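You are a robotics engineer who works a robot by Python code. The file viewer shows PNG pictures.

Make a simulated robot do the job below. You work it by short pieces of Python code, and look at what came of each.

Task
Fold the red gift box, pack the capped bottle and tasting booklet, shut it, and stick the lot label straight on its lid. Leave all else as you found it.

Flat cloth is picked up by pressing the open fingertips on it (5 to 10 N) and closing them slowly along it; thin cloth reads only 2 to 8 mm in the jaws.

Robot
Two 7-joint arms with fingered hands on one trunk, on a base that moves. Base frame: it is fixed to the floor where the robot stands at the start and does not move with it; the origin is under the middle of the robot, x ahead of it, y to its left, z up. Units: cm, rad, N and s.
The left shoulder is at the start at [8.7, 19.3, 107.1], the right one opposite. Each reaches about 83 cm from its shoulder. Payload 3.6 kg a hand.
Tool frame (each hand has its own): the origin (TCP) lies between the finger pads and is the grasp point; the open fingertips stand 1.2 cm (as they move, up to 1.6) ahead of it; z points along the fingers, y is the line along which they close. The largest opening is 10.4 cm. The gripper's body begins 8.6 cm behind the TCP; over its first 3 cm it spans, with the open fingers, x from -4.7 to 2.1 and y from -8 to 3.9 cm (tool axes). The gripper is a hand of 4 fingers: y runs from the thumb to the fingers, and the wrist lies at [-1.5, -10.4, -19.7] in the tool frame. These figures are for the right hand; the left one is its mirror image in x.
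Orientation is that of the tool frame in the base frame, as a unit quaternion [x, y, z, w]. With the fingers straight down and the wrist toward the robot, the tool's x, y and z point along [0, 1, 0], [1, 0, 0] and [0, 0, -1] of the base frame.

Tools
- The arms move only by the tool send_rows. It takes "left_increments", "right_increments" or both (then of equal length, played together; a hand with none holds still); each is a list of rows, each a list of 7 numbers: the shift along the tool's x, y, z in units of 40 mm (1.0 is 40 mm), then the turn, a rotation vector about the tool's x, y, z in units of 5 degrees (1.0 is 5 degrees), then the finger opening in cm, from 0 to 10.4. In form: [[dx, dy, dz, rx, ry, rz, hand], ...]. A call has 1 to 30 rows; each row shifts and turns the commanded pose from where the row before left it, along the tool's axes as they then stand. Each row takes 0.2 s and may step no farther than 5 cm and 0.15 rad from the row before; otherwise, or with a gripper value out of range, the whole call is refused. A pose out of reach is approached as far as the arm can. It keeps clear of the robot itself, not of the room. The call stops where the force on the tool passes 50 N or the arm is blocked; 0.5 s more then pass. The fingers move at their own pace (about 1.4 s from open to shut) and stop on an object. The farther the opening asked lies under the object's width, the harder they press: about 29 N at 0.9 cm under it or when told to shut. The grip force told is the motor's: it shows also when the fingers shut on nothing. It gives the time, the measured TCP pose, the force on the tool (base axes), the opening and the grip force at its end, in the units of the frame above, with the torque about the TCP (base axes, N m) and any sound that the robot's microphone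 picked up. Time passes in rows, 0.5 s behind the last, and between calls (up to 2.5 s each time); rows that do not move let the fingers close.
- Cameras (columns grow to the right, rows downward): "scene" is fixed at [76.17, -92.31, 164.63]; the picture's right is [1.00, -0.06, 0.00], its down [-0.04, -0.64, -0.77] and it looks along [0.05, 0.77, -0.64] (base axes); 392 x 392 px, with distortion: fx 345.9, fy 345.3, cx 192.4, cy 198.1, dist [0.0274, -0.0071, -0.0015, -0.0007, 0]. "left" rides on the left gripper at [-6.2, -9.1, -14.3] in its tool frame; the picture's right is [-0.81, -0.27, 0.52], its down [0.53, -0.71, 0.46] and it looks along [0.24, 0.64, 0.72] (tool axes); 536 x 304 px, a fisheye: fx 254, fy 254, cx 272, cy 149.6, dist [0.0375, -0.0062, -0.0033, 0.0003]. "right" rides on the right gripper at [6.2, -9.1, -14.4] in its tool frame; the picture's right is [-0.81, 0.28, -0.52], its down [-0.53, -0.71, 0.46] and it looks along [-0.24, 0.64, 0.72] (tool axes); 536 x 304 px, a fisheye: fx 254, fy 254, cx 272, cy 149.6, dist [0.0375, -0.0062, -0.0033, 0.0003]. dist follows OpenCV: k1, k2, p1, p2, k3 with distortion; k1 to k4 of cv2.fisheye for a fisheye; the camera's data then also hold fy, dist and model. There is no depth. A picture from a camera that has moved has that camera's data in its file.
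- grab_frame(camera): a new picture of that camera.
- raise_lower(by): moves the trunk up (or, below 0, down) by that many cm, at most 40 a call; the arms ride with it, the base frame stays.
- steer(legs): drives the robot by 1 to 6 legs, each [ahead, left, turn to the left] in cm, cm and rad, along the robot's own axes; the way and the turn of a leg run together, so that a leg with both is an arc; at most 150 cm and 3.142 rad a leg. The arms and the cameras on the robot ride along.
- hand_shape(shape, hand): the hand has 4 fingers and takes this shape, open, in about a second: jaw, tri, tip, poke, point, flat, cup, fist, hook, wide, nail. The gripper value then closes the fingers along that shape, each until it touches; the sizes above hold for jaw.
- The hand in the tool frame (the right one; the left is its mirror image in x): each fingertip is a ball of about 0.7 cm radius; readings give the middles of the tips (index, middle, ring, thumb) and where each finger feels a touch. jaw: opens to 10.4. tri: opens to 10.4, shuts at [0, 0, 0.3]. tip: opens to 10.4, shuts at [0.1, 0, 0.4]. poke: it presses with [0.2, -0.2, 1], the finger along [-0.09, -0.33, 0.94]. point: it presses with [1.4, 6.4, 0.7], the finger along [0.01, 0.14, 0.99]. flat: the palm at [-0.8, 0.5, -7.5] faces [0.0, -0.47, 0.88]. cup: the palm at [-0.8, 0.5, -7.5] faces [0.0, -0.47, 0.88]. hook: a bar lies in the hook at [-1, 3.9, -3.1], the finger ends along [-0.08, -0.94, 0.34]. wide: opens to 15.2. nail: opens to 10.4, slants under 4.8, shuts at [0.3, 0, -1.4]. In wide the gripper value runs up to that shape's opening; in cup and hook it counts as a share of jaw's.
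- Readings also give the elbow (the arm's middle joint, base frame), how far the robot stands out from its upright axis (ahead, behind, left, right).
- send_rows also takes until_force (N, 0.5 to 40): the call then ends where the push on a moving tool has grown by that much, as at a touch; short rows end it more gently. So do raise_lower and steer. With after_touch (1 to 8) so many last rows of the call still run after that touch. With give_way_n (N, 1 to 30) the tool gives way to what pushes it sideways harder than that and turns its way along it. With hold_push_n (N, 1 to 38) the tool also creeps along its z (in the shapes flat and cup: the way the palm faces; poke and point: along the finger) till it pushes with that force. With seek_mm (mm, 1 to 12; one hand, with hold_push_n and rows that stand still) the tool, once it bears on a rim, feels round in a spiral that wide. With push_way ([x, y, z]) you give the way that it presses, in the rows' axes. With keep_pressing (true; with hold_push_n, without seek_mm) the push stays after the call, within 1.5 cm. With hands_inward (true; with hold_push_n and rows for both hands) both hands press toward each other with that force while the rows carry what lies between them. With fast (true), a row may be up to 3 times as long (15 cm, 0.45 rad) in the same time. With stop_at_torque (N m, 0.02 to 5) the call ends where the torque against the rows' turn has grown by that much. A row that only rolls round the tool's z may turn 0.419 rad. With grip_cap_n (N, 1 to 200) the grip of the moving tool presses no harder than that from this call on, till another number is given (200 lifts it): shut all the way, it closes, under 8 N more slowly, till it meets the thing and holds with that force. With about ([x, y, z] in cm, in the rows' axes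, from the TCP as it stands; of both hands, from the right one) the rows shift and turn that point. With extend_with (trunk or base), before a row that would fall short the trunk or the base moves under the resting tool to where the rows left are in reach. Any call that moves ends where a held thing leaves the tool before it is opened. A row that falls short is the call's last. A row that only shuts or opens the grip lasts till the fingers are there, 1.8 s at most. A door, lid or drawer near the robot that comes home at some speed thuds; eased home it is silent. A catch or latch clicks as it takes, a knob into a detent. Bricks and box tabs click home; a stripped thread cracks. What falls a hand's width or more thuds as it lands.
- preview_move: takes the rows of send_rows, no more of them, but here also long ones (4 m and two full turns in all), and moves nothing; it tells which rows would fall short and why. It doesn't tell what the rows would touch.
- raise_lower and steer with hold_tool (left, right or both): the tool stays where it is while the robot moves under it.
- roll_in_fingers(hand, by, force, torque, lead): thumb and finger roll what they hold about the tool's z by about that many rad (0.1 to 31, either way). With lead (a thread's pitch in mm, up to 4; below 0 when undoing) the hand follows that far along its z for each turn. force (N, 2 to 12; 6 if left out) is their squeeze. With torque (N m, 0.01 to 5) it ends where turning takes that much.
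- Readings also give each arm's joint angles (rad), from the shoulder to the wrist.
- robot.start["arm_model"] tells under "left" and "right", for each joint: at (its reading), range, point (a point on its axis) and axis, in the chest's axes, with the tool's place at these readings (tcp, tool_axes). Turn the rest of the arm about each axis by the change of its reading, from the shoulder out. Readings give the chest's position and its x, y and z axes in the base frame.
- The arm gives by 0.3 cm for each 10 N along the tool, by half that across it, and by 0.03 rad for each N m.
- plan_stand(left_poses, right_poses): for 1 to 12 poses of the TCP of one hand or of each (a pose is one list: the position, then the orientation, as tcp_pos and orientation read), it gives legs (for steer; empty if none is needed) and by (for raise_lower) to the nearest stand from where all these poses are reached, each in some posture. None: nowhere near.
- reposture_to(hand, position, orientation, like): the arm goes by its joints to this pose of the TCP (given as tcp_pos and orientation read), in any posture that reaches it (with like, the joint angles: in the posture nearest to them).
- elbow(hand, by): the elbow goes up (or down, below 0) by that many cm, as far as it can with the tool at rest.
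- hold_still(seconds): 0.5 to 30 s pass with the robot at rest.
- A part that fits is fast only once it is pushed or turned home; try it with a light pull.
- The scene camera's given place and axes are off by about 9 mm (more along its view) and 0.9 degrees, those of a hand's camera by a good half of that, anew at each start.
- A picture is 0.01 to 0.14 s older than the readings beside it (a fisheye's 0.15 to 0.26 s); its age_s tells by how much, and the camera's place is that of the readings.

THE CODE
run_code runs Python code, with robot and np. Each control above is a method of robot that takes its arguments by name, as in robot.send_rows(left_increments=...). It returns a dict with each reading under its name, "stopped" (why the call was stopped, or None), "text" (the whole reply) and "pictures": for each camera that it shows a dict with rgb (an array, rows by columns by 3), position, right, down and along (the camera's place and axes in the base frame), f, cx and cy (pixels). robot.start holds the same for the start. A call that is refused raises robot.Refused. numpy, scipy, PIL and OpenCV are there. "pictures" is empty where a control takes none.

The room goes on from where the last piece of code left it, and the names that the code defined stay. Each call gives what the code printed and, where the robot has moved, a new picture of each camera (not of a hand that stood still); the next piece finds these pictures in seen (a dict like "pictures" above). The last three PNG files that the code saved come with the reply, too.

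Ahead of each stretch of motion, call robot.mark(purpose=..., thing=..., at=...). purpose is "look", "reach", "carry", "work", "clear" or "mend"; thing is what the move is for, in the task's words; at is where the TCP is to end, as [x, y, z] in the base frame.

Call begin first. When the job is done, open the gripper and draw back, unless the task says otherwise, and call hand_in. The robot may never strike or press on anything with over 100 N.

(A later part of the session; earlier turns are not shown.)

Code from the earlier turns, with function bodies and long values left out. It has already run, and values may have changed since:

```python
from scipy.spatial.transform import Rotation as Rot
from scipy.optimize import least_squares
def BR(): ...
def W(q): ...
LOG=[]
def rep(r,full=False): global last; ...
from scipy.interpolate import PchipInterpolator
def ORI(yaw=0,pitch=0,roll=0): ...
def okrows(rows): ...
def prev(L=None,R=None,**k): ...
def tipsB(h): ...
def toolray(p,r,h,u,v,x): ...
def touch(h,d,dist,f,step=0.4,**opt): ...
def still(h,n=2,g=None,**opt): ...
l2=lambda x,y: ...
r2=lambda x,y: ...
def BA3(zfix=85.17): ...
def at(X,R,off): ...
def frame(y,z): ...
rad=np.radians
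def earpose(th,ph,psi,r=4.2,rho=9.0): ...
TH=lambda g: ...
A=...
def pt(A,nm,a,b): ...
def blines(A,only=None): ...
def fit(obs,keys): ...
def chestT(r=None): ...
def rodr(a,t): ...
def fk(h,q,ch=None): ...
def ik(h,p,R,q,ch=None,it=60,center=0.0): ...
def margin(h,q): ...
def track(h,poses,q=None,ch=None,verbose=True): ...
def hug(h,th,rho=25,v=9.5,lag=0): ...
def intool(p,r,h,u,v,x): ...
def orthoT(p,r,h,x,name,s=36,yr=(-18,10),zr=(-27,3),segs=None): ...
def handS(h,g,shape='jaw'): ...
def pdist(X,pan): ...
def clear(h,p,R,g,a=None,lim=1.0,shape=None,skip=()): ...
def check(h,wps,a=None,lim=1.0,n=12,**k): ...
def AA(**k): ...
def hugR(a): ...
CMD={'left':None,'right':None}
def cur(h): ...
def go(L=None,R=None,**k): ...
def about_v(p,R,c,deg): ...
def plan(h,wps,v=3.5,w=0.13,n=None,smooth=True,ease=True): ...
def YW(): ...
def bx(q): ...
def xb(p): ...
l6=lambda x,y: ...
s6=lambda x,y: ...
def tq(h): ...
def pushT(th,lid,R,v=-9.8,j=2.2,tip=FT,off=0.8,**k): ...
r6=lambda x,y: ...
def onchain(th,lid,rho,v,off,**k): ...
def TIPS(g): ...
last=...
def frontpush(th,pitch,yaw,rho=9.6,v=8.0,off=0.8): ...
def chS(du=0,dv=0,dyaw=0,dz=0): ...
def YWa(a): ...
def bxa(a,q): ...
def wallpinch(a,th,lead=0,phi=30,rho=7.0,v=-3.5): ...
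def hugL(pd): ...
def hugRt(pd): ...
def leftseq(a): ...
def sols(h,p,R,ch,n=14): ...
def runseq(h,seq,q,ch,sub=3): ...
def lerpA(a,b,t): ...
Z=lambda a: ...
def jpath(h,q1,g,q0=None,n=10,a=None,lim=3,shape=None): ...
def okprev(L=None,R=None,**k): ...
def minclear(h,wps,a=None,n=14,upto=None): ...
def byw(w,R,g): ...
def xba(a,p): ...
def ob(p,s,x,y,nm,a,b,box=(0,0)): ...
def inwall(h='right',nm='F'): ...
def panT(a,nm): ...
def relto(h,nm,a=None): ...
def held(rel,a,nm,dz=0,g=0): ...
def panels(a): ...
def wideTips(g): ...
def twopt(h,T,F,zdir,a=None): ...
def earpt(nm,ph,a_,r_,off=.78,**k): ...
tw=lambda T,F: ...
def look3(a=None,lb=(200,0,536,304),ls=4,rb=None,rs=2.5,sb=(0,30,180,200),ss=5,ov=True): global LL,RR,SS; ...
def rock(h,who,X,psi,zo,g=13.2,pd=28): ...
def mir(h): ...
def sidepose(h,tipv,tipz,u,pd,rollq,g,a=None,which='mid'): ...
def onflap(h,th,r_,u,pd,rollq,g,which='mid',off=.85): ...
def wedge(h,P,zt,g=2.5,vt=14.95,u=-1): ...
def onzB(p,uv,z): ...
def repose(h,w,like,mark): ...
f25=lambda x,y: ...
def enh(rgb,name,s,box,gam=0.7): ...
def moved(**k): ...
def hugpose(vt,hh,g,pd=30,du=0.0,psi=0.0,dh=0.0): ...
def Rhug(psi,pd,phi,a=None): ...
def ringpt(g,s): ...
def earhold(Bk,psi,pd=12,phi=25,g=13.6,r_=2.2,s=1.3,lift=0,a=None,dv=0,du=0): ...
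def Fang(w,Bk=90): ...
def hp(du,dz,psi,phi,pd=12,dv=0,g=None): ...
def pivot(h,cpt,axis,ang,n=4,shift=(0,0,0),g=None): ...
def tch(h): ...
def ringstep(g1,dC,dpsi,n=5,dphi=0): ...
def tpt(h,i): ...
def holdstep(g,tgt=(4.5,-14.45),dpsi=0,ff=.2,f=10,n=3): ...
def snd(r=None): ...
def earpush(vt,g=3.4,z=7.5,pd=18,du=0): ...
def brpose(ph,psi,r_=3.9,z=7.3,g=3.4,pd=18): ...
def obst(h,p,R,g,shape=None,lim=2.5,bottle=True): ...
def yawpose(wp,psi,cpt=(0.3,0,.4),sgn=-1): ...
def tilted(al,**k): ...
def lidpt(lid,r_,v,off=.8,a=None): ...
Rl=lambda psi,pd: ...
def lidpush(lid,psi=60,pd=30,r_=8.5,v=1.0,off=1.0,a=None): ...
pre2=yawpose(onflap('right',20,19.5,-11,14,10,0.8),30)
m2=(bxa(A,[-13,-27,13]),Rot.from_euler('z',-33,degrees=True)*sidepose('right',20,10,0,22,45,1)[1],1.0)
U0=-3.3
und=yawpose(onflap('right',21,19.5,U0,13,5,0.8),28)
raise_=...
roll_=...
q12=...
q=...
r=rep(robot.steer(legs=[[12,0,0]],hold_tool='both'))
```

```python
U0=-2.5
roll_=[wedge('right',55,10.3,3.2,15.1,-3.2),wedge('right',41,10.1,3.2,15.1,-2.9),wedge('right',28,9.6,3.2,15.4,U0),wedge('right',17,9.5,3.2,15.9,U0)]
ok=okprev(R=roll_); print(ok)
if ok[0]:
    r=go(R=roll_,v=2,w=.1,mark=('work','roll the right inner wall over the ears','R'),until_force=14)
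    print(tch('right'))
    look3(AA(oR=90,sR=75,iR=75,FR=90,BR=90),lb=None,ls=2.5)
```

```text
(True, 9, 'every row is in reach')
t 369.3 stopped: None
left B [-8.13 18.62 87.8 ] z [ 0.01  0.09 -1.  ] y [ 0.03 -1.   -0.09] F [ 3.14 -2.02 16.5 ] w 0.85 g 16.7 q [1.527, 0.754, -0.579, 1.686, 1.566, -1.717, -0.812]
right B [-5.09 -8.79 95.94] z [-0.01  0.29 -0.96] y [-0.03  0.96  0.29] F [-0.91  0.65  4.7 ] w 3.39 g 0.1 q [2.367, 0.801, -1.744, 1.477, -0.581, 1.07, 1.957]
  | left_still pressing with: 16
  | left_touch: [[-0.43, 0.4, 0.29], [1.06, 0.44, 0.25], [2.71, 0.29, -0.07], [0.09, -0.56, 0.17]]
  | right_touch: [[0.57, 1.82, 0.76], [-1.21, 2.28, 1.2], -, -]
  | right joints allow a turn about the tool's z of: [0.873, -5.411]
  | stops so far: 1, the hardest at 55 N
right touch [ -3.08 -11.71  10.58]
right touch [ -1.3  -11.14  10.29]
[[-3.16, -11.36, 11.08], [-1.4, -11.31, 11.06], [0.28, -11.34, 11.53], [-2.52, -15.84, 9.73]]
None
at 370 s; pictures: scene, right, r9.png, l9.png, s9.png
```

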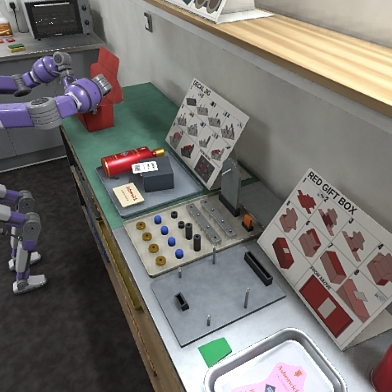

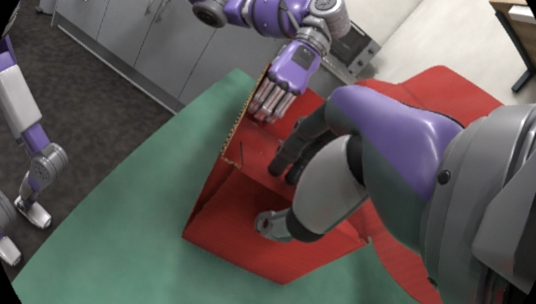

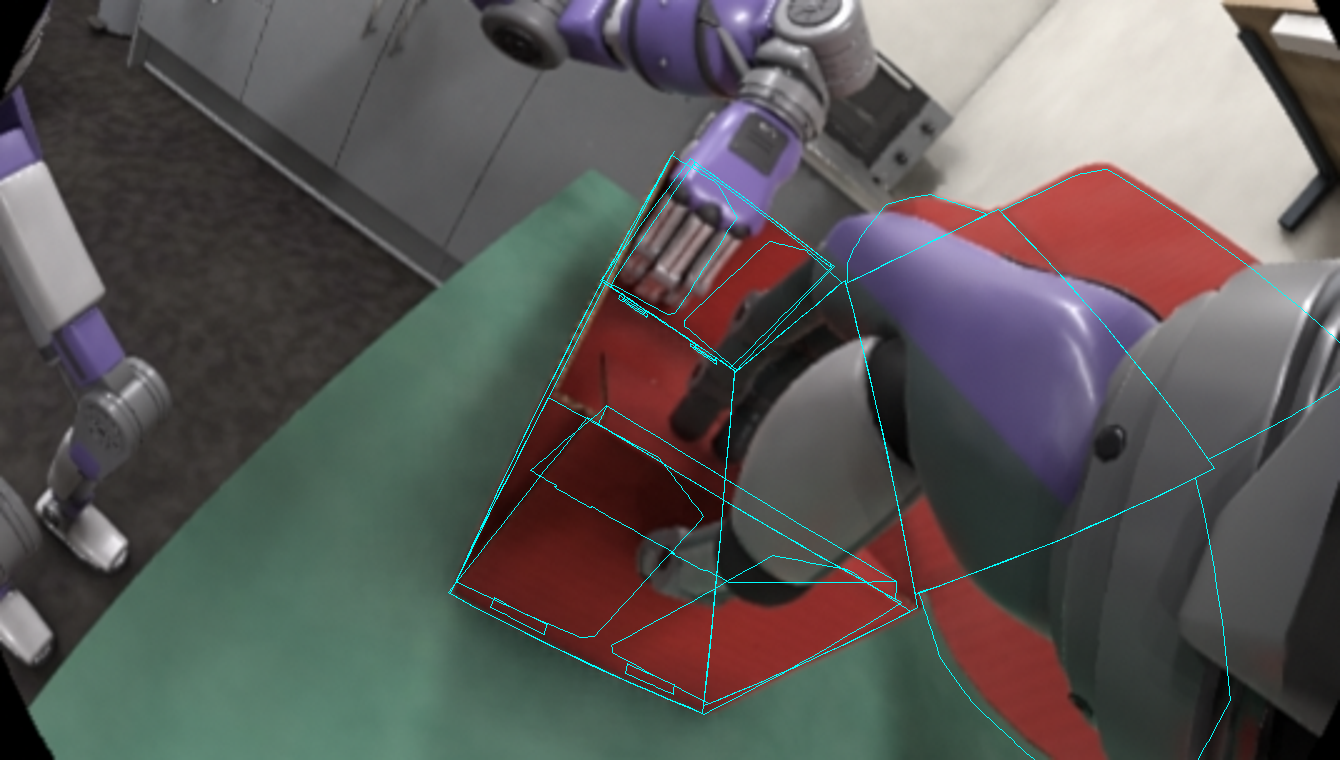

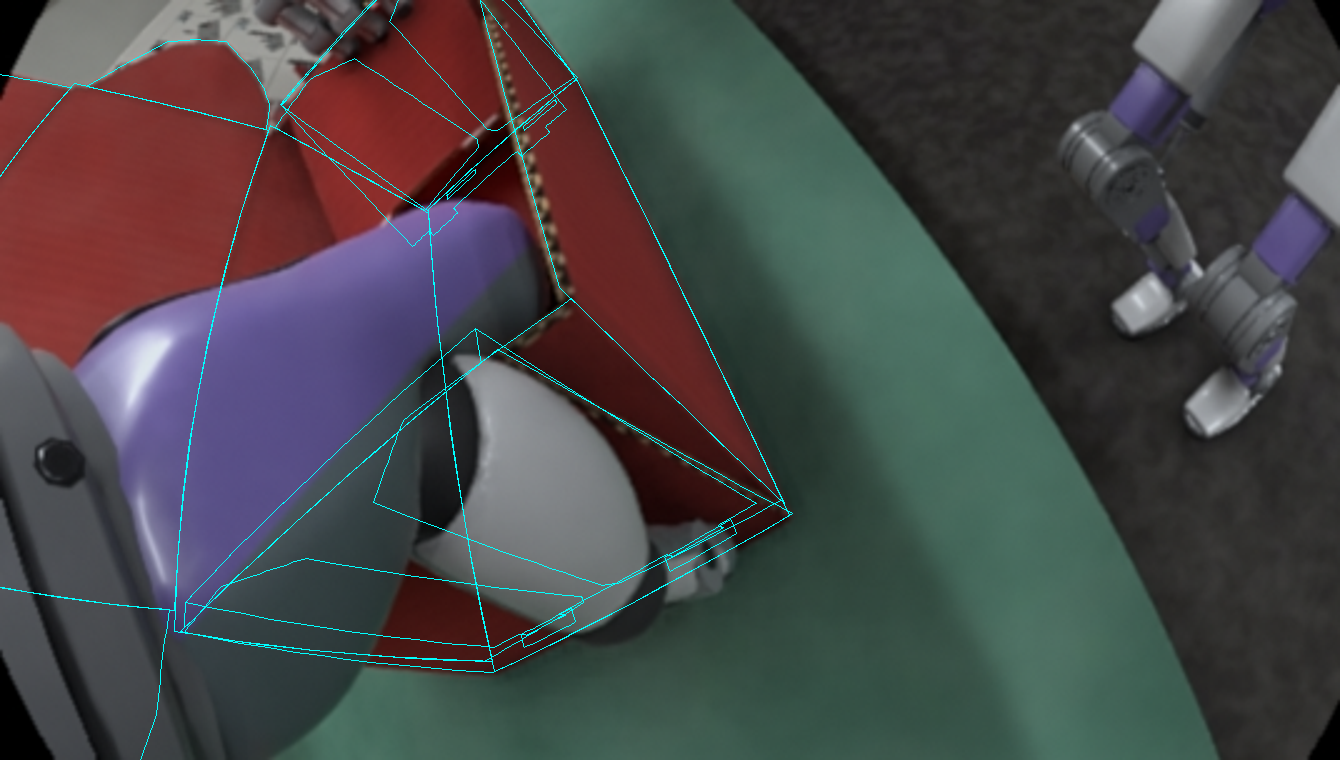

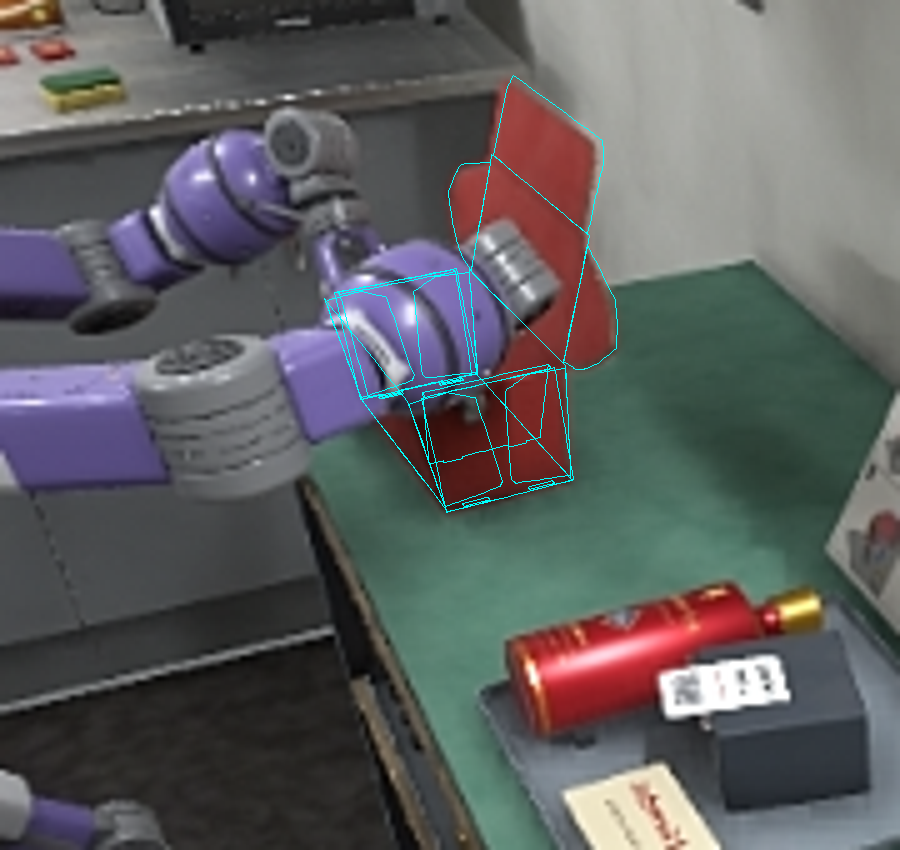

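```python
roll2=[wedge('right',13,8.3,3.2,15.7,U0),wedge('right',9,7,3.2,15.5,U0),wedge('right',5,5.8,3.2,15.5,U0),wedge('right',3,4.5,3.3,15.7,U0)]
ok=okprev(R=roll2); print(ok)
if ok[0]:
    r=go(R=roll2,v=1.5,w=.1,mark=('work','roll the right inner wall down','R'),until_force=14)
    print(tch('right'))
    look3(AA(oR=90,sR=85,iR=82,FR=90,BR=90),lb=(100,0,300,130),ls=6)
```

```text
(True, 4, 'every row is in reach')
t 372.2 stopped: None
left B [-8.1  18.62 87.79] z [ 0.02  0.08 -1.  ] y [ 0.03 -1.   -0.08] F [ 4.37 -2.93 16.6 ] w 0.86 g 16.7 q [1.525, 0.754, -0.579, 1.688, 1.566, -1.716, -0.813]
right B [-5.09 -8.47 89.97] z [-0.    0.06 -1.  ] y [-0.03  1.    0.06] F [-0.82  2.26  1.3 ] w 3.27 g 0.0 q [2.407, 0.703, -1.89, 1.51, -0.766, 1.007, 2.075]
  | left_still pressing with: 16
  | left_touch: [[-0.49, 0.51, 0.3], [1.0, 0.4, 0.39], [2.83, 0.28, -0.04], [0.16, -0.59, 0.19]]
  | right_touch: [[0.52, 1.82, 0.53], [-1.08, 1.82, 0.42], -, -]
  | right joints allow a turn about the tool's z of: [0.698, -5.411]
  | stops so far: 1, the hardest at 55 N
right touch [ -3.02 -11.5    4.38]
right touch [ -1.42 -11.51   4.48]
[[-3.14, -11.03, 4.56], [-1.44, -11.05, 4.49], [0.31, -10.93, 4.97], [-2.52, -15.71, 4.3]]
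None
at 372 s; pictures: scene, right, r9.png, l9.png, s9.png
```

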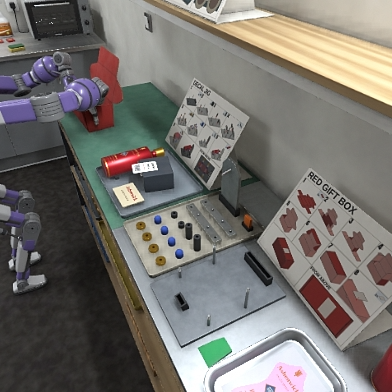

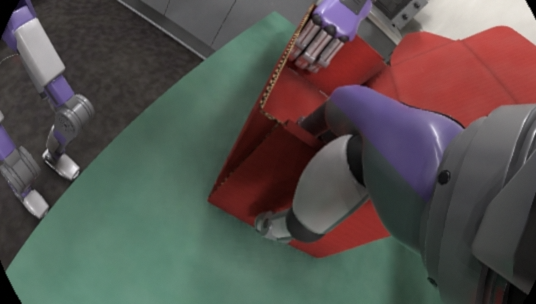

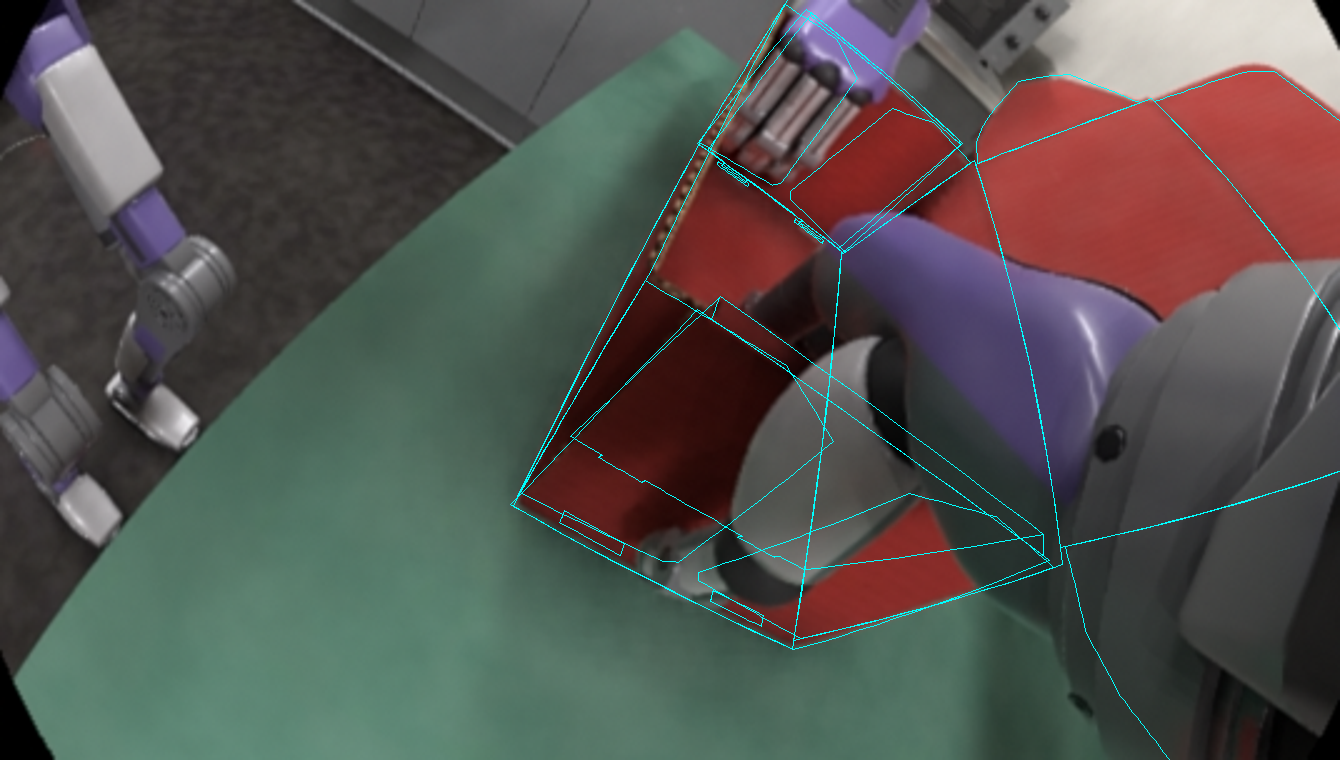

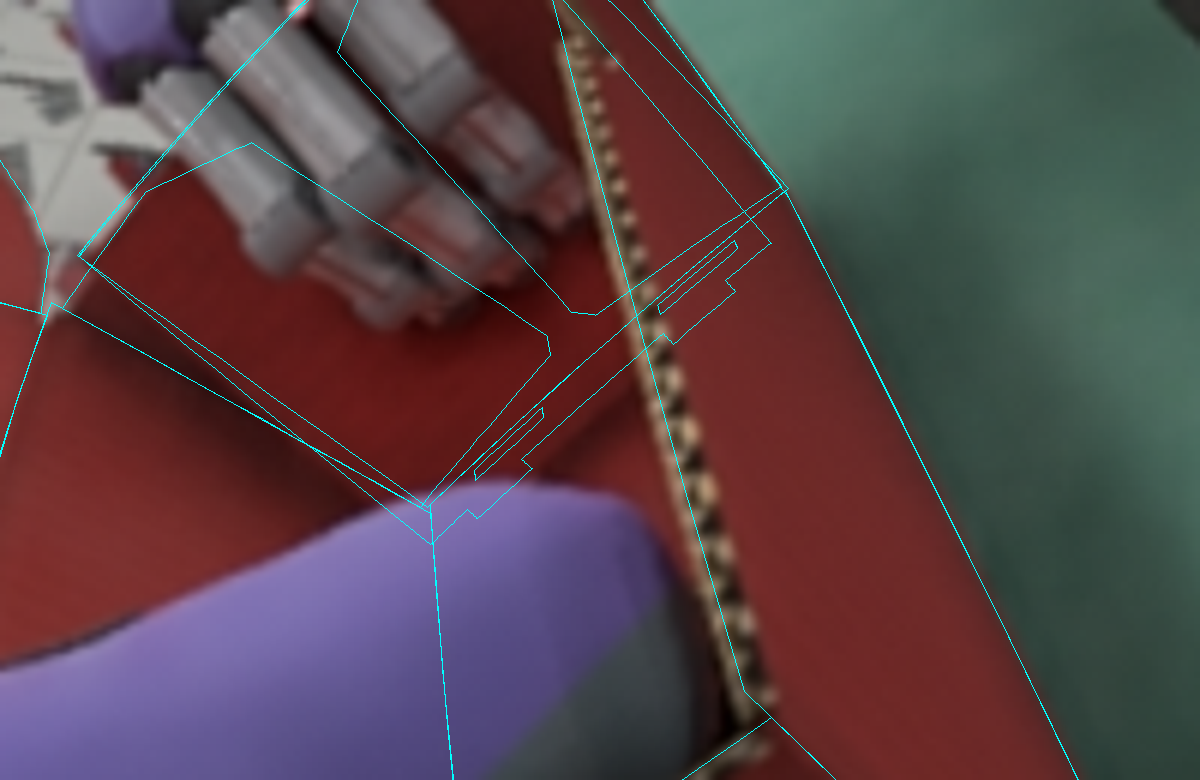

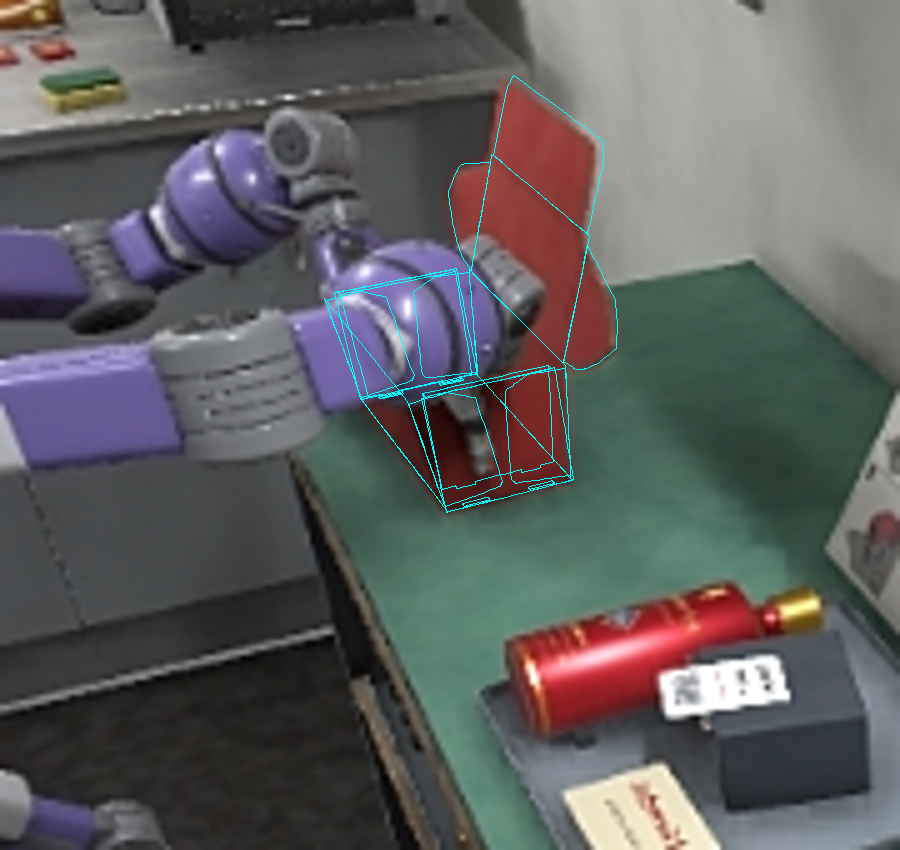

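```python
for i in (98,99,100): print(i,LOG[i]['left_grasp_force'],[l for l in LOG[i]['text'].split('\n') if 'cap' in l or 'heard' in l])
r=go(R=[(*wedge('right',1,4.45,1.9,15.5,U0),2),(*wedge('right',0,4.4,.3,14.8,U0),3)],tail=3,mark=('work','press the right inner wall out against the ears','R'),grip_cap_n=20)
print(tch('right'),snd())
look3(AA(oR=90,sR=90,iR=88,FR=90,BR=90),lb=(100,0,300,130),ls=6)
```

```text
98 0.1 []
99 28.4 []
100 8.6 ['heard: click, click']
t 374.3 stopped: None
left B [-8.11 18.61 87.79] z [ 0.02  0.08 -1.  ] y [ 0.03 -1.   -0.08] F [ 2.8  -2.75 16.7 ] w 0.83 g 16.3 q [1.525, 0.756, -0.579, 1.688, 1.566, -1.714, -0.813]
right B [-5.   -9.12 90.01] z [ 0.  0. -1.] y [-0.03  1.    0.  ] F [-0.51  0.79  1.  ] w 1.28 g 20.1 q [2.431, 0.689, -1.915, 1.508, -0.799, 1.026, 2.098]
  | left_mean force: [3.69, -1.18, 16.09]
  | left_still pressing with: 16
  | left_touch: [[-0.63, 0.45, 0.3], [1.0, 0.39, 0.3], [2.67, 0.3, -0.07], [0.08, -0.6, 0.22]]
  | right_mean force: [-0.57, 0.76, 1.3]
  | right_touch: [[0.58, 0.82, 0.29], [-1.14, 0.69, 0.31], [-2.68, 0.69, 0.02], [0.1, -0.17, 0.03]]
  | right joints allow a turn about the tool's z of: [0.698, -5.411]
  | stops so far: 1, the hardest at 55 N
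right touch [ -3.02 -13.18   4.55]
right touch [ -1.3  -13.3    4.53]
right touch [  0.24 -13.3    4.82]
right touch [ -2.53 -14.17   4.81]
[[-3.05, -12.79, 4.51], [-1.31, -12.8, 4.5], [0.27, -12.65, 4.83], [-2.49, -14.65, 4.82]]
None []
at 374 s; pictures: scene, right, r9.png, l9.png, s9.png
```

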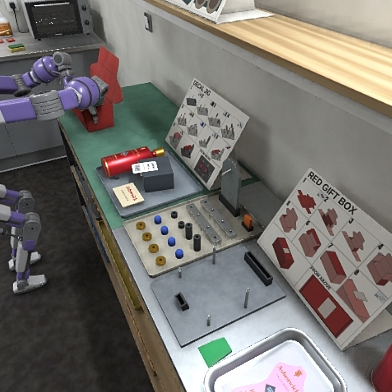

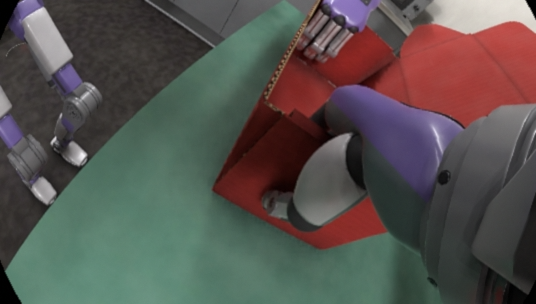

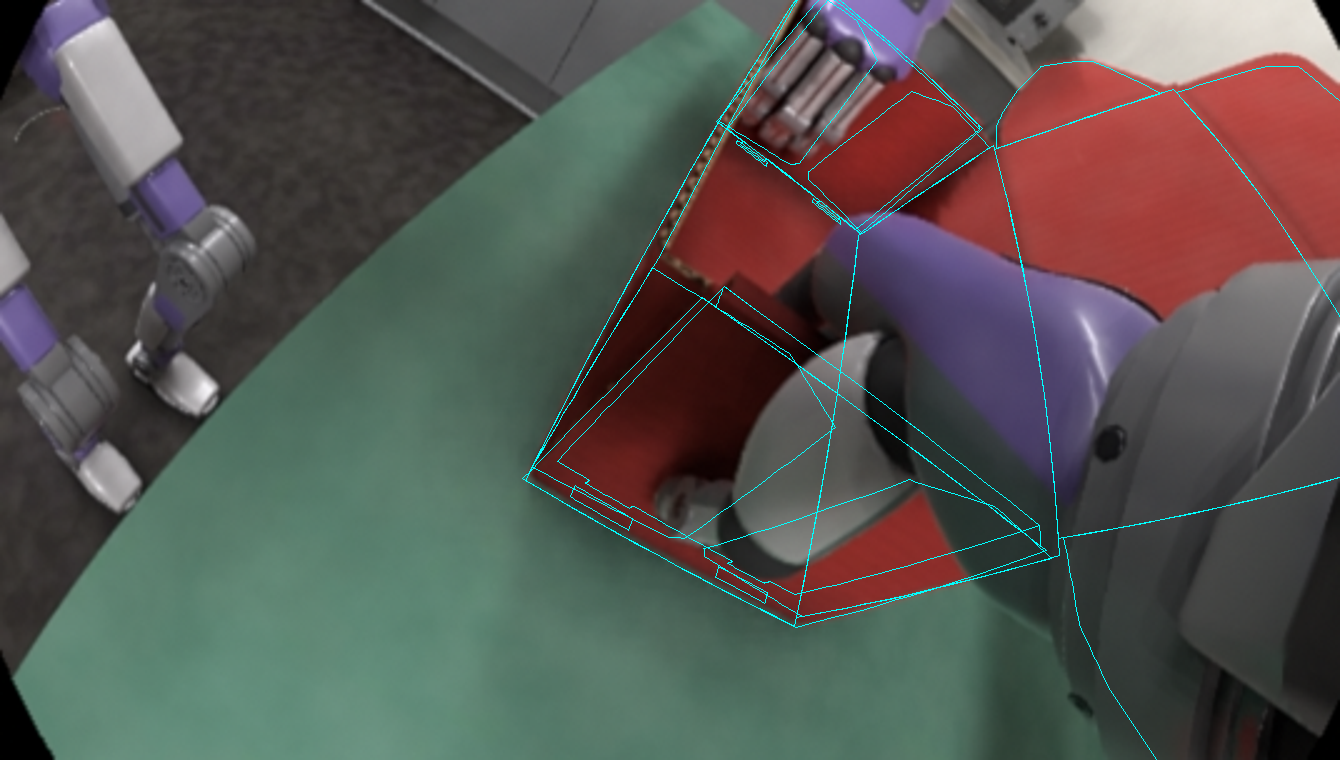

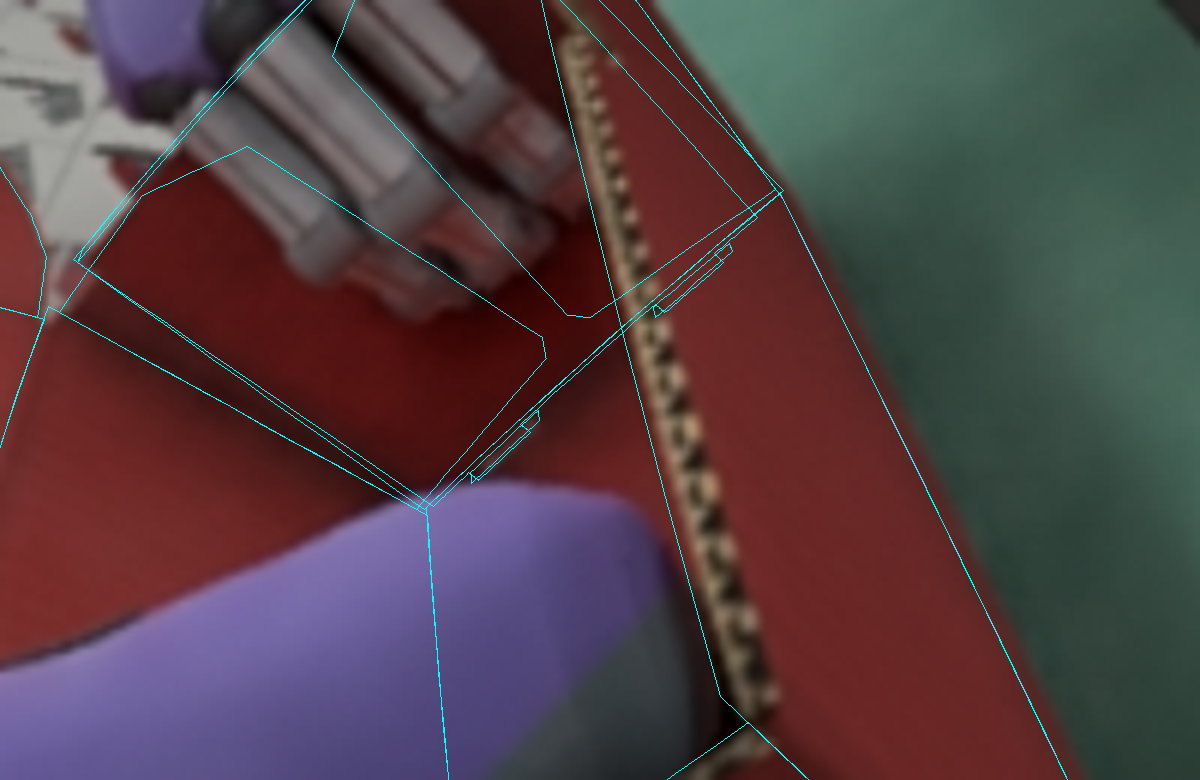

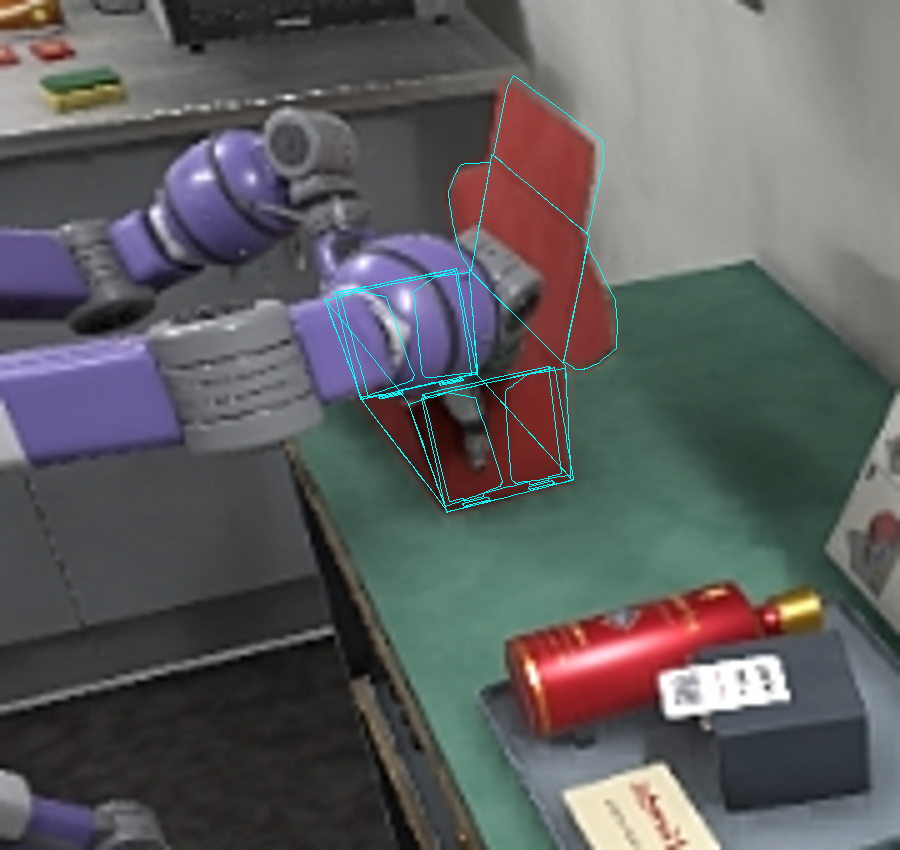

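```python
p,R=cur('right')
robot.mark(purpose='work',thing='press the right side wall down till its tabs click',at=[round(float(x),1) for x in W(p-[0,0,1.4])])
r=rep(robot.send_rows(right_increments=[[0,0,.04,0,0,0,.3]]*3+[[0,0,0,0,0,0,.3]]*6,hold_push_n=24,grip_cap_n=9)); CMD['right']=None
print(tch('right'),snd())
look3(AA(oR=90,sR=90,iR=90,FR=90,BR=90),lb=(100,0,300,130),ls=6,ov=False)
```

```text
t 376.4 stopped: None
left B [-8.14 18.63 87.8 ] z [ 0.02  0.08 -1.  ] y [ 0.03 -1.   -0.08] F [ 6.45 -3.91 15.  ] w 0.82 g 16.4 q [1.525, 0.754, -0.579, 1.684, 1.564, -1.714, -0.815]
right B [-5.03 -8.91 88.29] z [ 0.01  0.   -1.  ] y [-0.03  1.    0.  ] F [-1.83 -0.36 23.2 ] w 1.22 g 9.0 q [2.402, 0.688, -1.918, 1.511, -0.819, 0.993, 2.089]
  | left_mean force: [5.71, -0.34, 15.22]
  | left_still pressing with: 16
  | left_touch: [[-0.62, 0.36, 0.43], [0.99, 0.45, 0.3], [2.7, 0.28, -0.03], [0.18, -0.57, 0.21]]
  | right_mean force: [-1.1, 0.49, 18.54]
  | right_touch: [[0.62, 0.55, 0.37], [-1.15, 0.66, 0.3], -, [0.11, -0.25, 0.2]]
  | right joints allow a turn about the tool's z of: [0.698, -5.585]
  | heard: click, click
  | stops so far: 1, the hardest at 55 N
right touch [ -3.07 -13.25   2.75]
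right touch [ -1.31 -13.13   2.83]
right touch [ -2.56 -14.05   2.92]
[[-3.04, -12.76, 2.87], [-1.33, -12.6, 2.79], [0.38, -12.63, 3.15], [-2.56, -14.64, 3.03]]
None ['heard: click, click']
at 376 s; pictures: scene, right, r9.png, l9.png, s9.png
```

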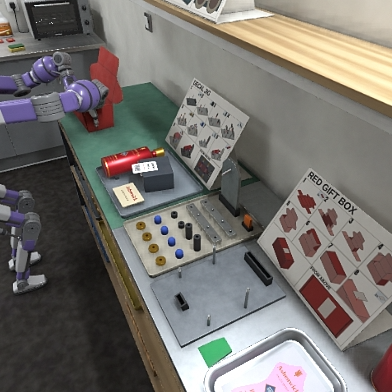

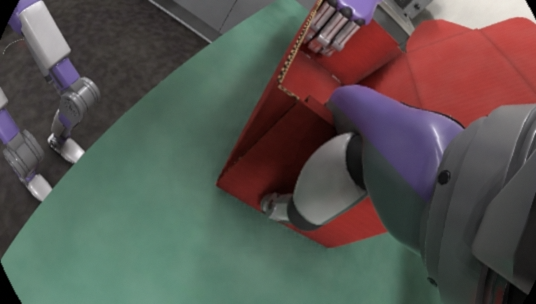

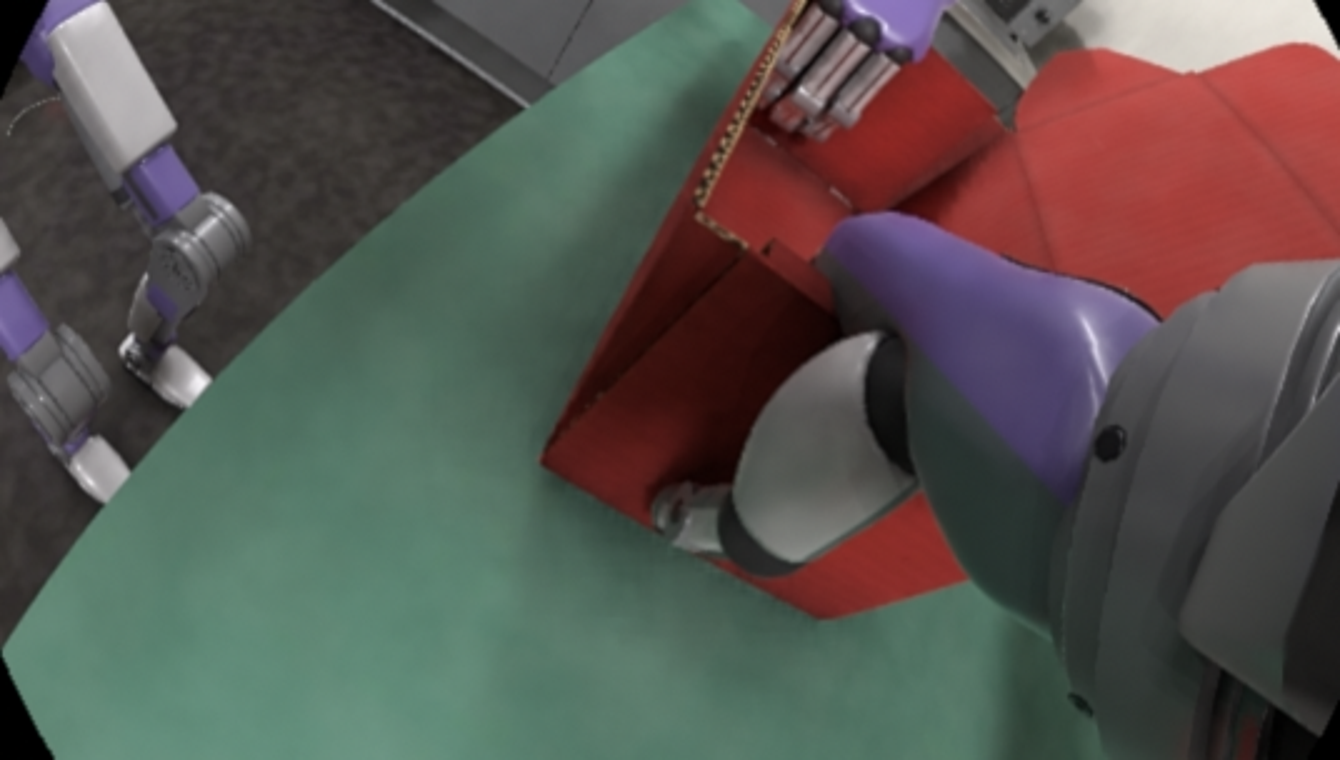

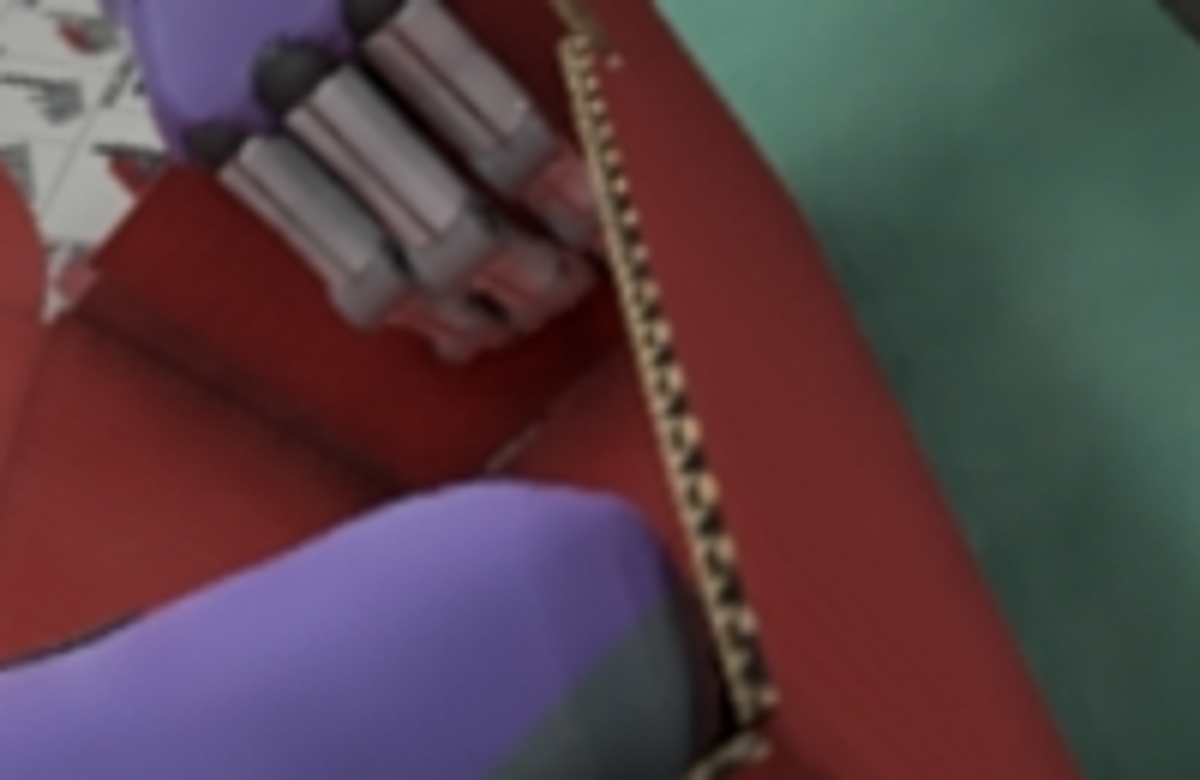

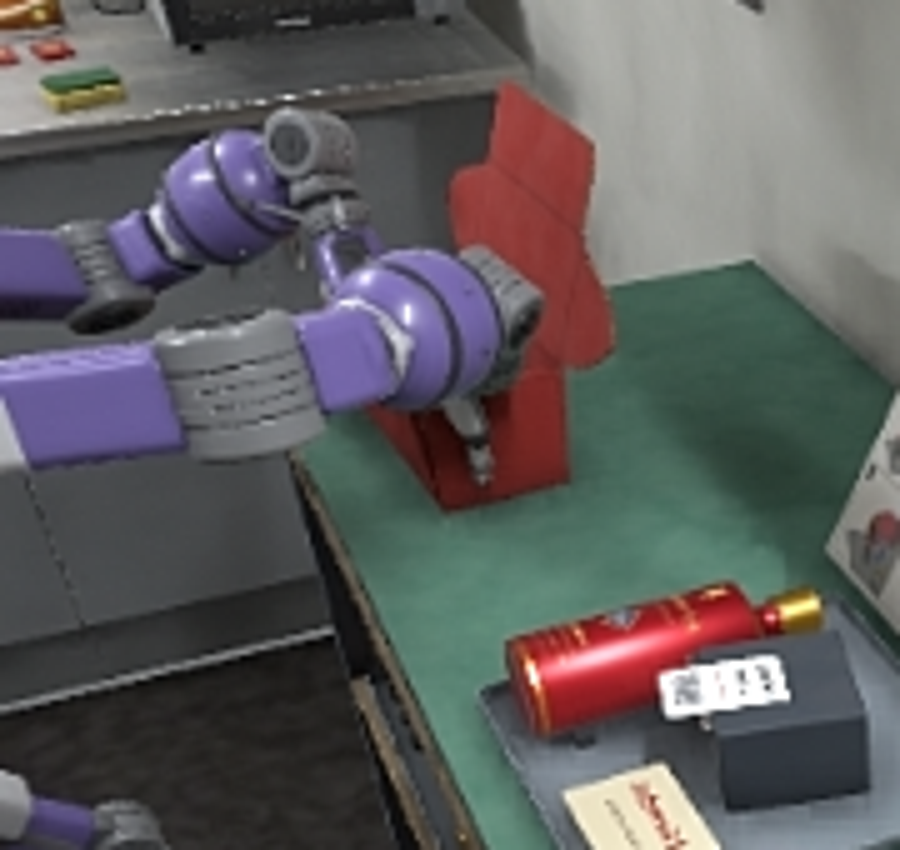

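```python
ch=chestT()
Rg=frame([0,-1,0],[0,0,-1]); Rp=frame([1,0,0],[0,0,-1])
hov=np.array([-5.5,-48.4,104.]); 
seq=[(hov,Rg),(np.array([-5.5,-48.4,89.]),Rg),(np.array([-5.5,-48.4,104.]),Rg),(np.array([-10,-20,106.]),ORI(-45)),(np.array([-3,2,104.]),Rp),(np.array([-3,2,89.5]),Rp)]
S=sols('right',hov,Rg,ch,n=20)
for q in S: print(q.round(2),fk('right',q)[2][3].round(0),runseq('right',seq,q,ch)[0])
p,R=cur('right'); qup,e=ik('right',p+[0,0,13],R,last['right_joint angles'],center=.1); print(qup.round(2),e)
```

```text
[-0.04  2.34  0.53  1.34 -1.57  1.61 -1.38] [-36. -41. 124.] ['0.0/0.22', '0.0/0.25', '0.0/0.21', '0.0/0.10', '11.3/0.00', '10.9/0.00']
[-0.04  2.33  0.54  1.34  1.57 -1.61  1.76] [-36. -41. 124.] ['0.0/0.24', '0.0/0.29', '0.0/0.25', '0.0/0.11', '11.3/0.00', '10.9/0.00']
[ 2.63 -0.26  1.75  1.34  0.78  1.06 -2.55] [-23. -14. 121.] ['0.0/0.14', '0.0/0.11', '0.0/0.12', '33.9/0.00', '47.0/0.00', '55.4/0.00']
[ 2.06 -0.09  0.83  1.34  1.62  1.65 -2.78] [-20. -19. 106.] ['0.0/0.22', '0.0/0.21', '0.0/0.22', '10.9/0.00', '11.9/0.00', '3.3/0.00']
[ 2.17 -0.17  1.02  1.34 -1.69 -1.51  0.36] [-20. -16. 109.] ['0.0/0.26', '0.0/0.24', '0.0/0.26', '8.4/0.00', '12.0/0.00', '4.4/0.00']
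[ 2.56  1.02 -1.65  1.34  1.04 -2.01  1.65] [-34. -44. 115.] ['0.1/0.00', '0.0/0.05', '0.2/0.00', '0.4/0.00', '0.0/0.17', '0.0/0.44']
[ 2.4   0.67 -1.52  1.41 -0.94  1.36  2.29] 2.238749452989289e-14
at 376 s; pictures: none, as the robot has not moved
```

```python
RZ=lambda d: Rot.from_euler('z',d,degrees=True)
q0=np.array([2.56,1.02,-1.65,1.34,1.04,-1.8,1.65])
for lam in (10,20,28):
    Rg=frame([0,-1,0],[np.sin(rad(lam)),0,-np.cos(rad(lam))]); Rp=RZ(91.6)*Rg
    hov=np.array([-5.5,-48.4,101.])
    seq=[(hov,Rg),(np.array([-5.5,-48.4,89.]),Rg),(np.array([-5.5,-48.4,99.]),Rg),(np.array([-9,-28,102.5]),RZ(50)*Rg),(np.array([-6,-8,103]),RZ(88)*Rg),(np.array([-3,2.5,102.]),Rp),(np.array([-3,2.5,89.5]),Rp)]
    q,e=ik('right',hov,Rg,q0,center=.15,it=80); o,qe=runseq('right',seq,q,ch); print(lam,q.round(2),fk('right',q)[2][3].round(0),o,qe.round(2))
lam=20; Rg=frame([0,-1,0],[np.sin(rad(lam)),0,-np.cos(rad(lam))]); qh,e=ik('right',hov,Rg,q0,center=.15,it=80)
jpath('right',qh,10,q0=qup,a=AA(oR=90,sR=90,iR=90))
```

```text
10 [ 2.39  1.16 -1.47  1.57  0.96 -1.93  1.81] [-37. -47. 111.] ['0.0/0.07', '0.0/0.14', '0.0/0.10', '0.0/0.12', '0.0/0.30', '0.0/0.48', '0.0/0.55'] [ 2.08  0.45 -1.44  1.83  0.93 -1.39  1.42]
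20 [ 2.25  1.25 -1.32  1.73  0.9  -1.85  1.93] [-39. -48. 109.] ['0.0/0.15', '0.0/0.22', '0.0/0.18', '0.0/0.22', '0.0/0.34', '0.0/0.56', '0.0/0.63'] [ 1.97  0.53 -1.33  1.88  0.9  -1.28  1.44]
28 [ 2.13  1.33 -1.2   1.84  0.85 -1.77  2.03] [-41. -49. 108.] ['0.0/0.23', '0.0/0.31', '0.0/0.26', '0.0/0.27', '0.0/0.30', '0.0/0.52', '0.0/0.60'] [ 1.86  0.59 -1.25  1.91  0.89 -1.18  1.44]
0.0 [ -5.03  -8.91 101.29] z [ 0.01  0.   -1.  ] el [-25.75 -36.34 113.99] wr [ -3.37 -19.36 121.  ] {}
0.1 [ -2.49  -4.77 106.01] z [ 0.11  0.35 -0.93] el [-26.7  -37.84 113.43] wr [ -3.95 -21.51 120.76] {}
0.2 [  0.88  -3.6  112.22] z [ 0.24  0.6  -0.76] el [-27.75 -39.28 112.87] wr [ -4.63 -23.62 120.52] {}
0.3 [  4.84  -5.91 118.3 ] z [ 0.41  0.73 -0.55] el [-28.89 -40.65 112.33] wr [ -5.42 -25.68 120.28] {}
0.4 [  8.81 -11.41 122.69] z [ 0.6   0.72 -0.36] el [-30.12 -41.95 111.82] wr [ -6.31 -27.67 120.05] {}
0.5 [ 11.96 -19.16 124.28] z [ 0.76  0.59 -0.26] el [-31.43 -43.17 111.33] wr [ -7.31 -29.6  119.83] {}
0.6 [ 13.45 -27.81 122.69] z [ 0.87  0.41 -0.27] el [-32.82 -44.31 110.86] wr [ -8.4  -31.45 119.63] {}
0.7 [ 12.58 -35.94 118.33] z [ 0.9   0.22 -0.39] el [-34.28 -45.36 110.44] wr [ -9.59 -33.21 119.44] {}
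0.8 [  9.   -42.4  112.26] z [ 0.81  0.07 -0.58] el [-35.81 -46.31 110.05] wr [-10.87 -34.89 119.28] {}
0.9 [  2.8  -46.55 105.98] z [ 0.62 -0.01 -0.78] el [-37.41 -47.18 109.7 ] wr [-12.22 -36.47 119.13] {}
1.0 [ -5.5 -48.4 101. ] z [ 0.34 -0.   -0.94] el [-39.06 -47.95 109.39] wr [-13.65 -37.95 119.02] {}
at 376 s; pictures: none, as the robot has not moved
```

```python
def jguide(h,qa,qb,pts,n=12,ch=None):
    "wrist joints run linearly from qa to qb, the TCP follows pts (pchip); returns poses"
    T=np.linspace(0,1,len(pts)); Pf=PchipInterpolator(T,np.array(pts,float)); out=[]; q=np.array(qa,float); ch=ch or chestT()
    for t in np.linspace(0,1,n+1)[1:]:
        ql=np.array(qa)+(np.array(qb)-np.array(qa))*t
        def res(x):
            qq=np.r_[x,ql[4:]]; return np.r_[fk(h,qq,ch)[0]-Pf(t),0.8*(x-ql[:4])]
        x=least_squares(res,q[:4]).x; q=np.r_[x,ql[4:]]; p,Rm,J,_=fk(h,q,ch); out.append((p,Rot.from_matrix(Rm),q.copy(),J))
    return out
A.update(oR=90,sR=90,iR=90,FR=90,BR=90)
p,R=cur('right'); pup=p+[0,0,11.3]; qup,e=ik('right',pup,R,last['right_joint angles'],center=.1)
hov=np.array([-6.5,-47.5,102.]); qh,e=ik('right',hov,Rg,q0,center=.15,it=80)
G=jguide('right',qup,qh,[pup,[-5,-17,105.5],[-4,-29,107.5],[-4,-41,106],hov],n=10)
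for pp,RR_,q,J in G: print(pp,'z',RR_.as_matrix()[:,2],q.round(2),J[3].round(0),J[5].round(0),clear('right',pp,RR_,8,A,lim=3),obst('right',pp,RR_,10))
wps=[(p+[0,0,.6],R,3.0,1.5),(p+[0,0,6],R,3.0),(pup,R,3.0)]+[(g[0],g[1],3+8*(i+1)/10) for i,g in enumerate(G[:-1])]+[(hov,Rg,11)]
print(okprev(R=wps))
```

```text
[ -5.02 -11.71 102.52] z [ 0.12  0.32 -0.94] [ 2.37  0.96 -1.55  1.62 -0.76  1.    2.25] [-32. -43. 112.] [ -7. -28. 118.] {} {}
[ -5.   -15.11 104.75] z [ 0.25  0.55 -0.8 ] [ 2.32  1.21 -1.56  1.79 -0.58  0.68  2.22] [-38. -47. 110.] [-12. -34. 114.] {} {}
[ -4.87 -19.09 106.09] z [ 0.41  0.64 -0.65] [ 2.26  1.4  -1.57  1.96 -0.39  0.36  2.18] [-43. -49. 108.] [-17. -37. 111.] {} {}
[ -4.32 -23.97 107.08] z [ 0.58  0.61 -0.54] [ 2.22  1.55 -1.57  2.09 -0.2   0.04  2.15] [-48. -50. 108.] [-22. -38. 109.] {} {}
[ -3.97 -29.   107.5 ] z [ 0.71  0.5  -0.48] [ 2.2   1.64 -1.56  2.2  -0.01 -0.29  2.12] [-51. -50. 108.] [-25. -38. 109.] {} {}
[ -3.97 -34.14 107.18] z [ 0.8   0.35 -0.5 ] [ 2.2   1.67 -1.53  2.26  0.17 -0.61  2.08] [-52. -50. 108.] [-26. -37. 110.] {} {}
[ -3.98 -39.06 106.44] z [ 0.81  0.18 -0.56] [ 2.22  1.64 -1.48  2.26  0.36 -0.93  2.05] [-51. -50. 108.] [-26. -36. 111.] {} {}
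[ -4.12 -42.64 105.47] z [ 0.74  0.05 -0.67] [ 2.25  1.55 -1.43  2.19  0.55 -1.25  2.01] [-48. -50. 108.] [-24. -36. 114.] {} {}
[ -5.07 -45.49 103.95] z [ 0.59 -0.02 -0.8 ] [ 2.27  1.43 -1.37  2.05  0.73 -1.57  1.98] [-44. -50. 109.] [-20. -35. 117.] {} {}
[ -6.5 -47.5 102. ] z [ 0.34 -0.   -0.94] [ 2.29  1.26 -1.32  1.77  0.92 -1.9   1.95] [-39. -48. 110.] [-15. -37. 120.] {} {}
(True, 34, 'every row is in reach')
at 376 s; pictures: scene
```

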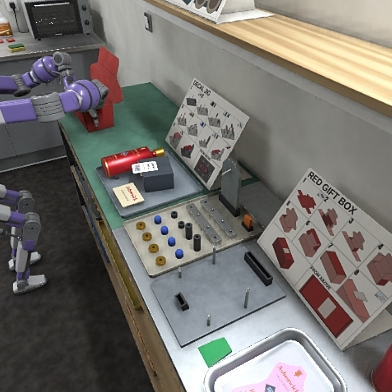

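```python
r=go(R=wps[:3],v=3.5,mark=('clear','right side wall of the box','R'),ease=False)
if not r['stopped']:
    ok=okprev(R=wps[3:]); print(ok)
    if ok[0]: r=go(R=wps[3:],v=4,w=.14,mark=('reach','capped bottle','R'))
look3(A,lb=None,ls=2.5,ov=True)
```

```text
t 377.9 stopped: None
left B [-8.15 18.68 87.78] z [ 0.01  0.08 -1.  ] y [ 0.02 -1.   -0.08] F [ 0.89  0.02 16.7 ] w 0.82 g 17.8 q [1.522, 0.757, -0.574, 1.686, 1.571, -1.714, -0.817]
right B [-5.   -8.92 98.5 ] z [ 0. -0. -1.] y [-0.03  1.   -0.  ] F [ 0.61  0.82 -0.3 ] w 3.1 g 0.0 q [2.555, 0.667, -1.84, 1.445, -0.752, 1.189, 2.173]
  | left_still pressing with: 16
  | left_touch: [[-0.44, 0.33, 0.32], [1.0, 0.37, 0.38], [2.75, 0.43, 0.05], [0.05, -0.61, 0.27]]
  | right joints allow a turn about the tool's z of: [0.698, -1.222]
  | stops so far: 1, the hardest at 55 N
(False, 29, "right hand would fall short: row 14 (row 14: the arm can't take that pose from this posture; short by 1.9 cm and 0.122 rad; another posture of the arm reaches the last pose; with extend_with the robot looks for a place from which the rows are in reach)")
at 378 s; pictures: scene, right, r9.png, l9.png, s9.png
```

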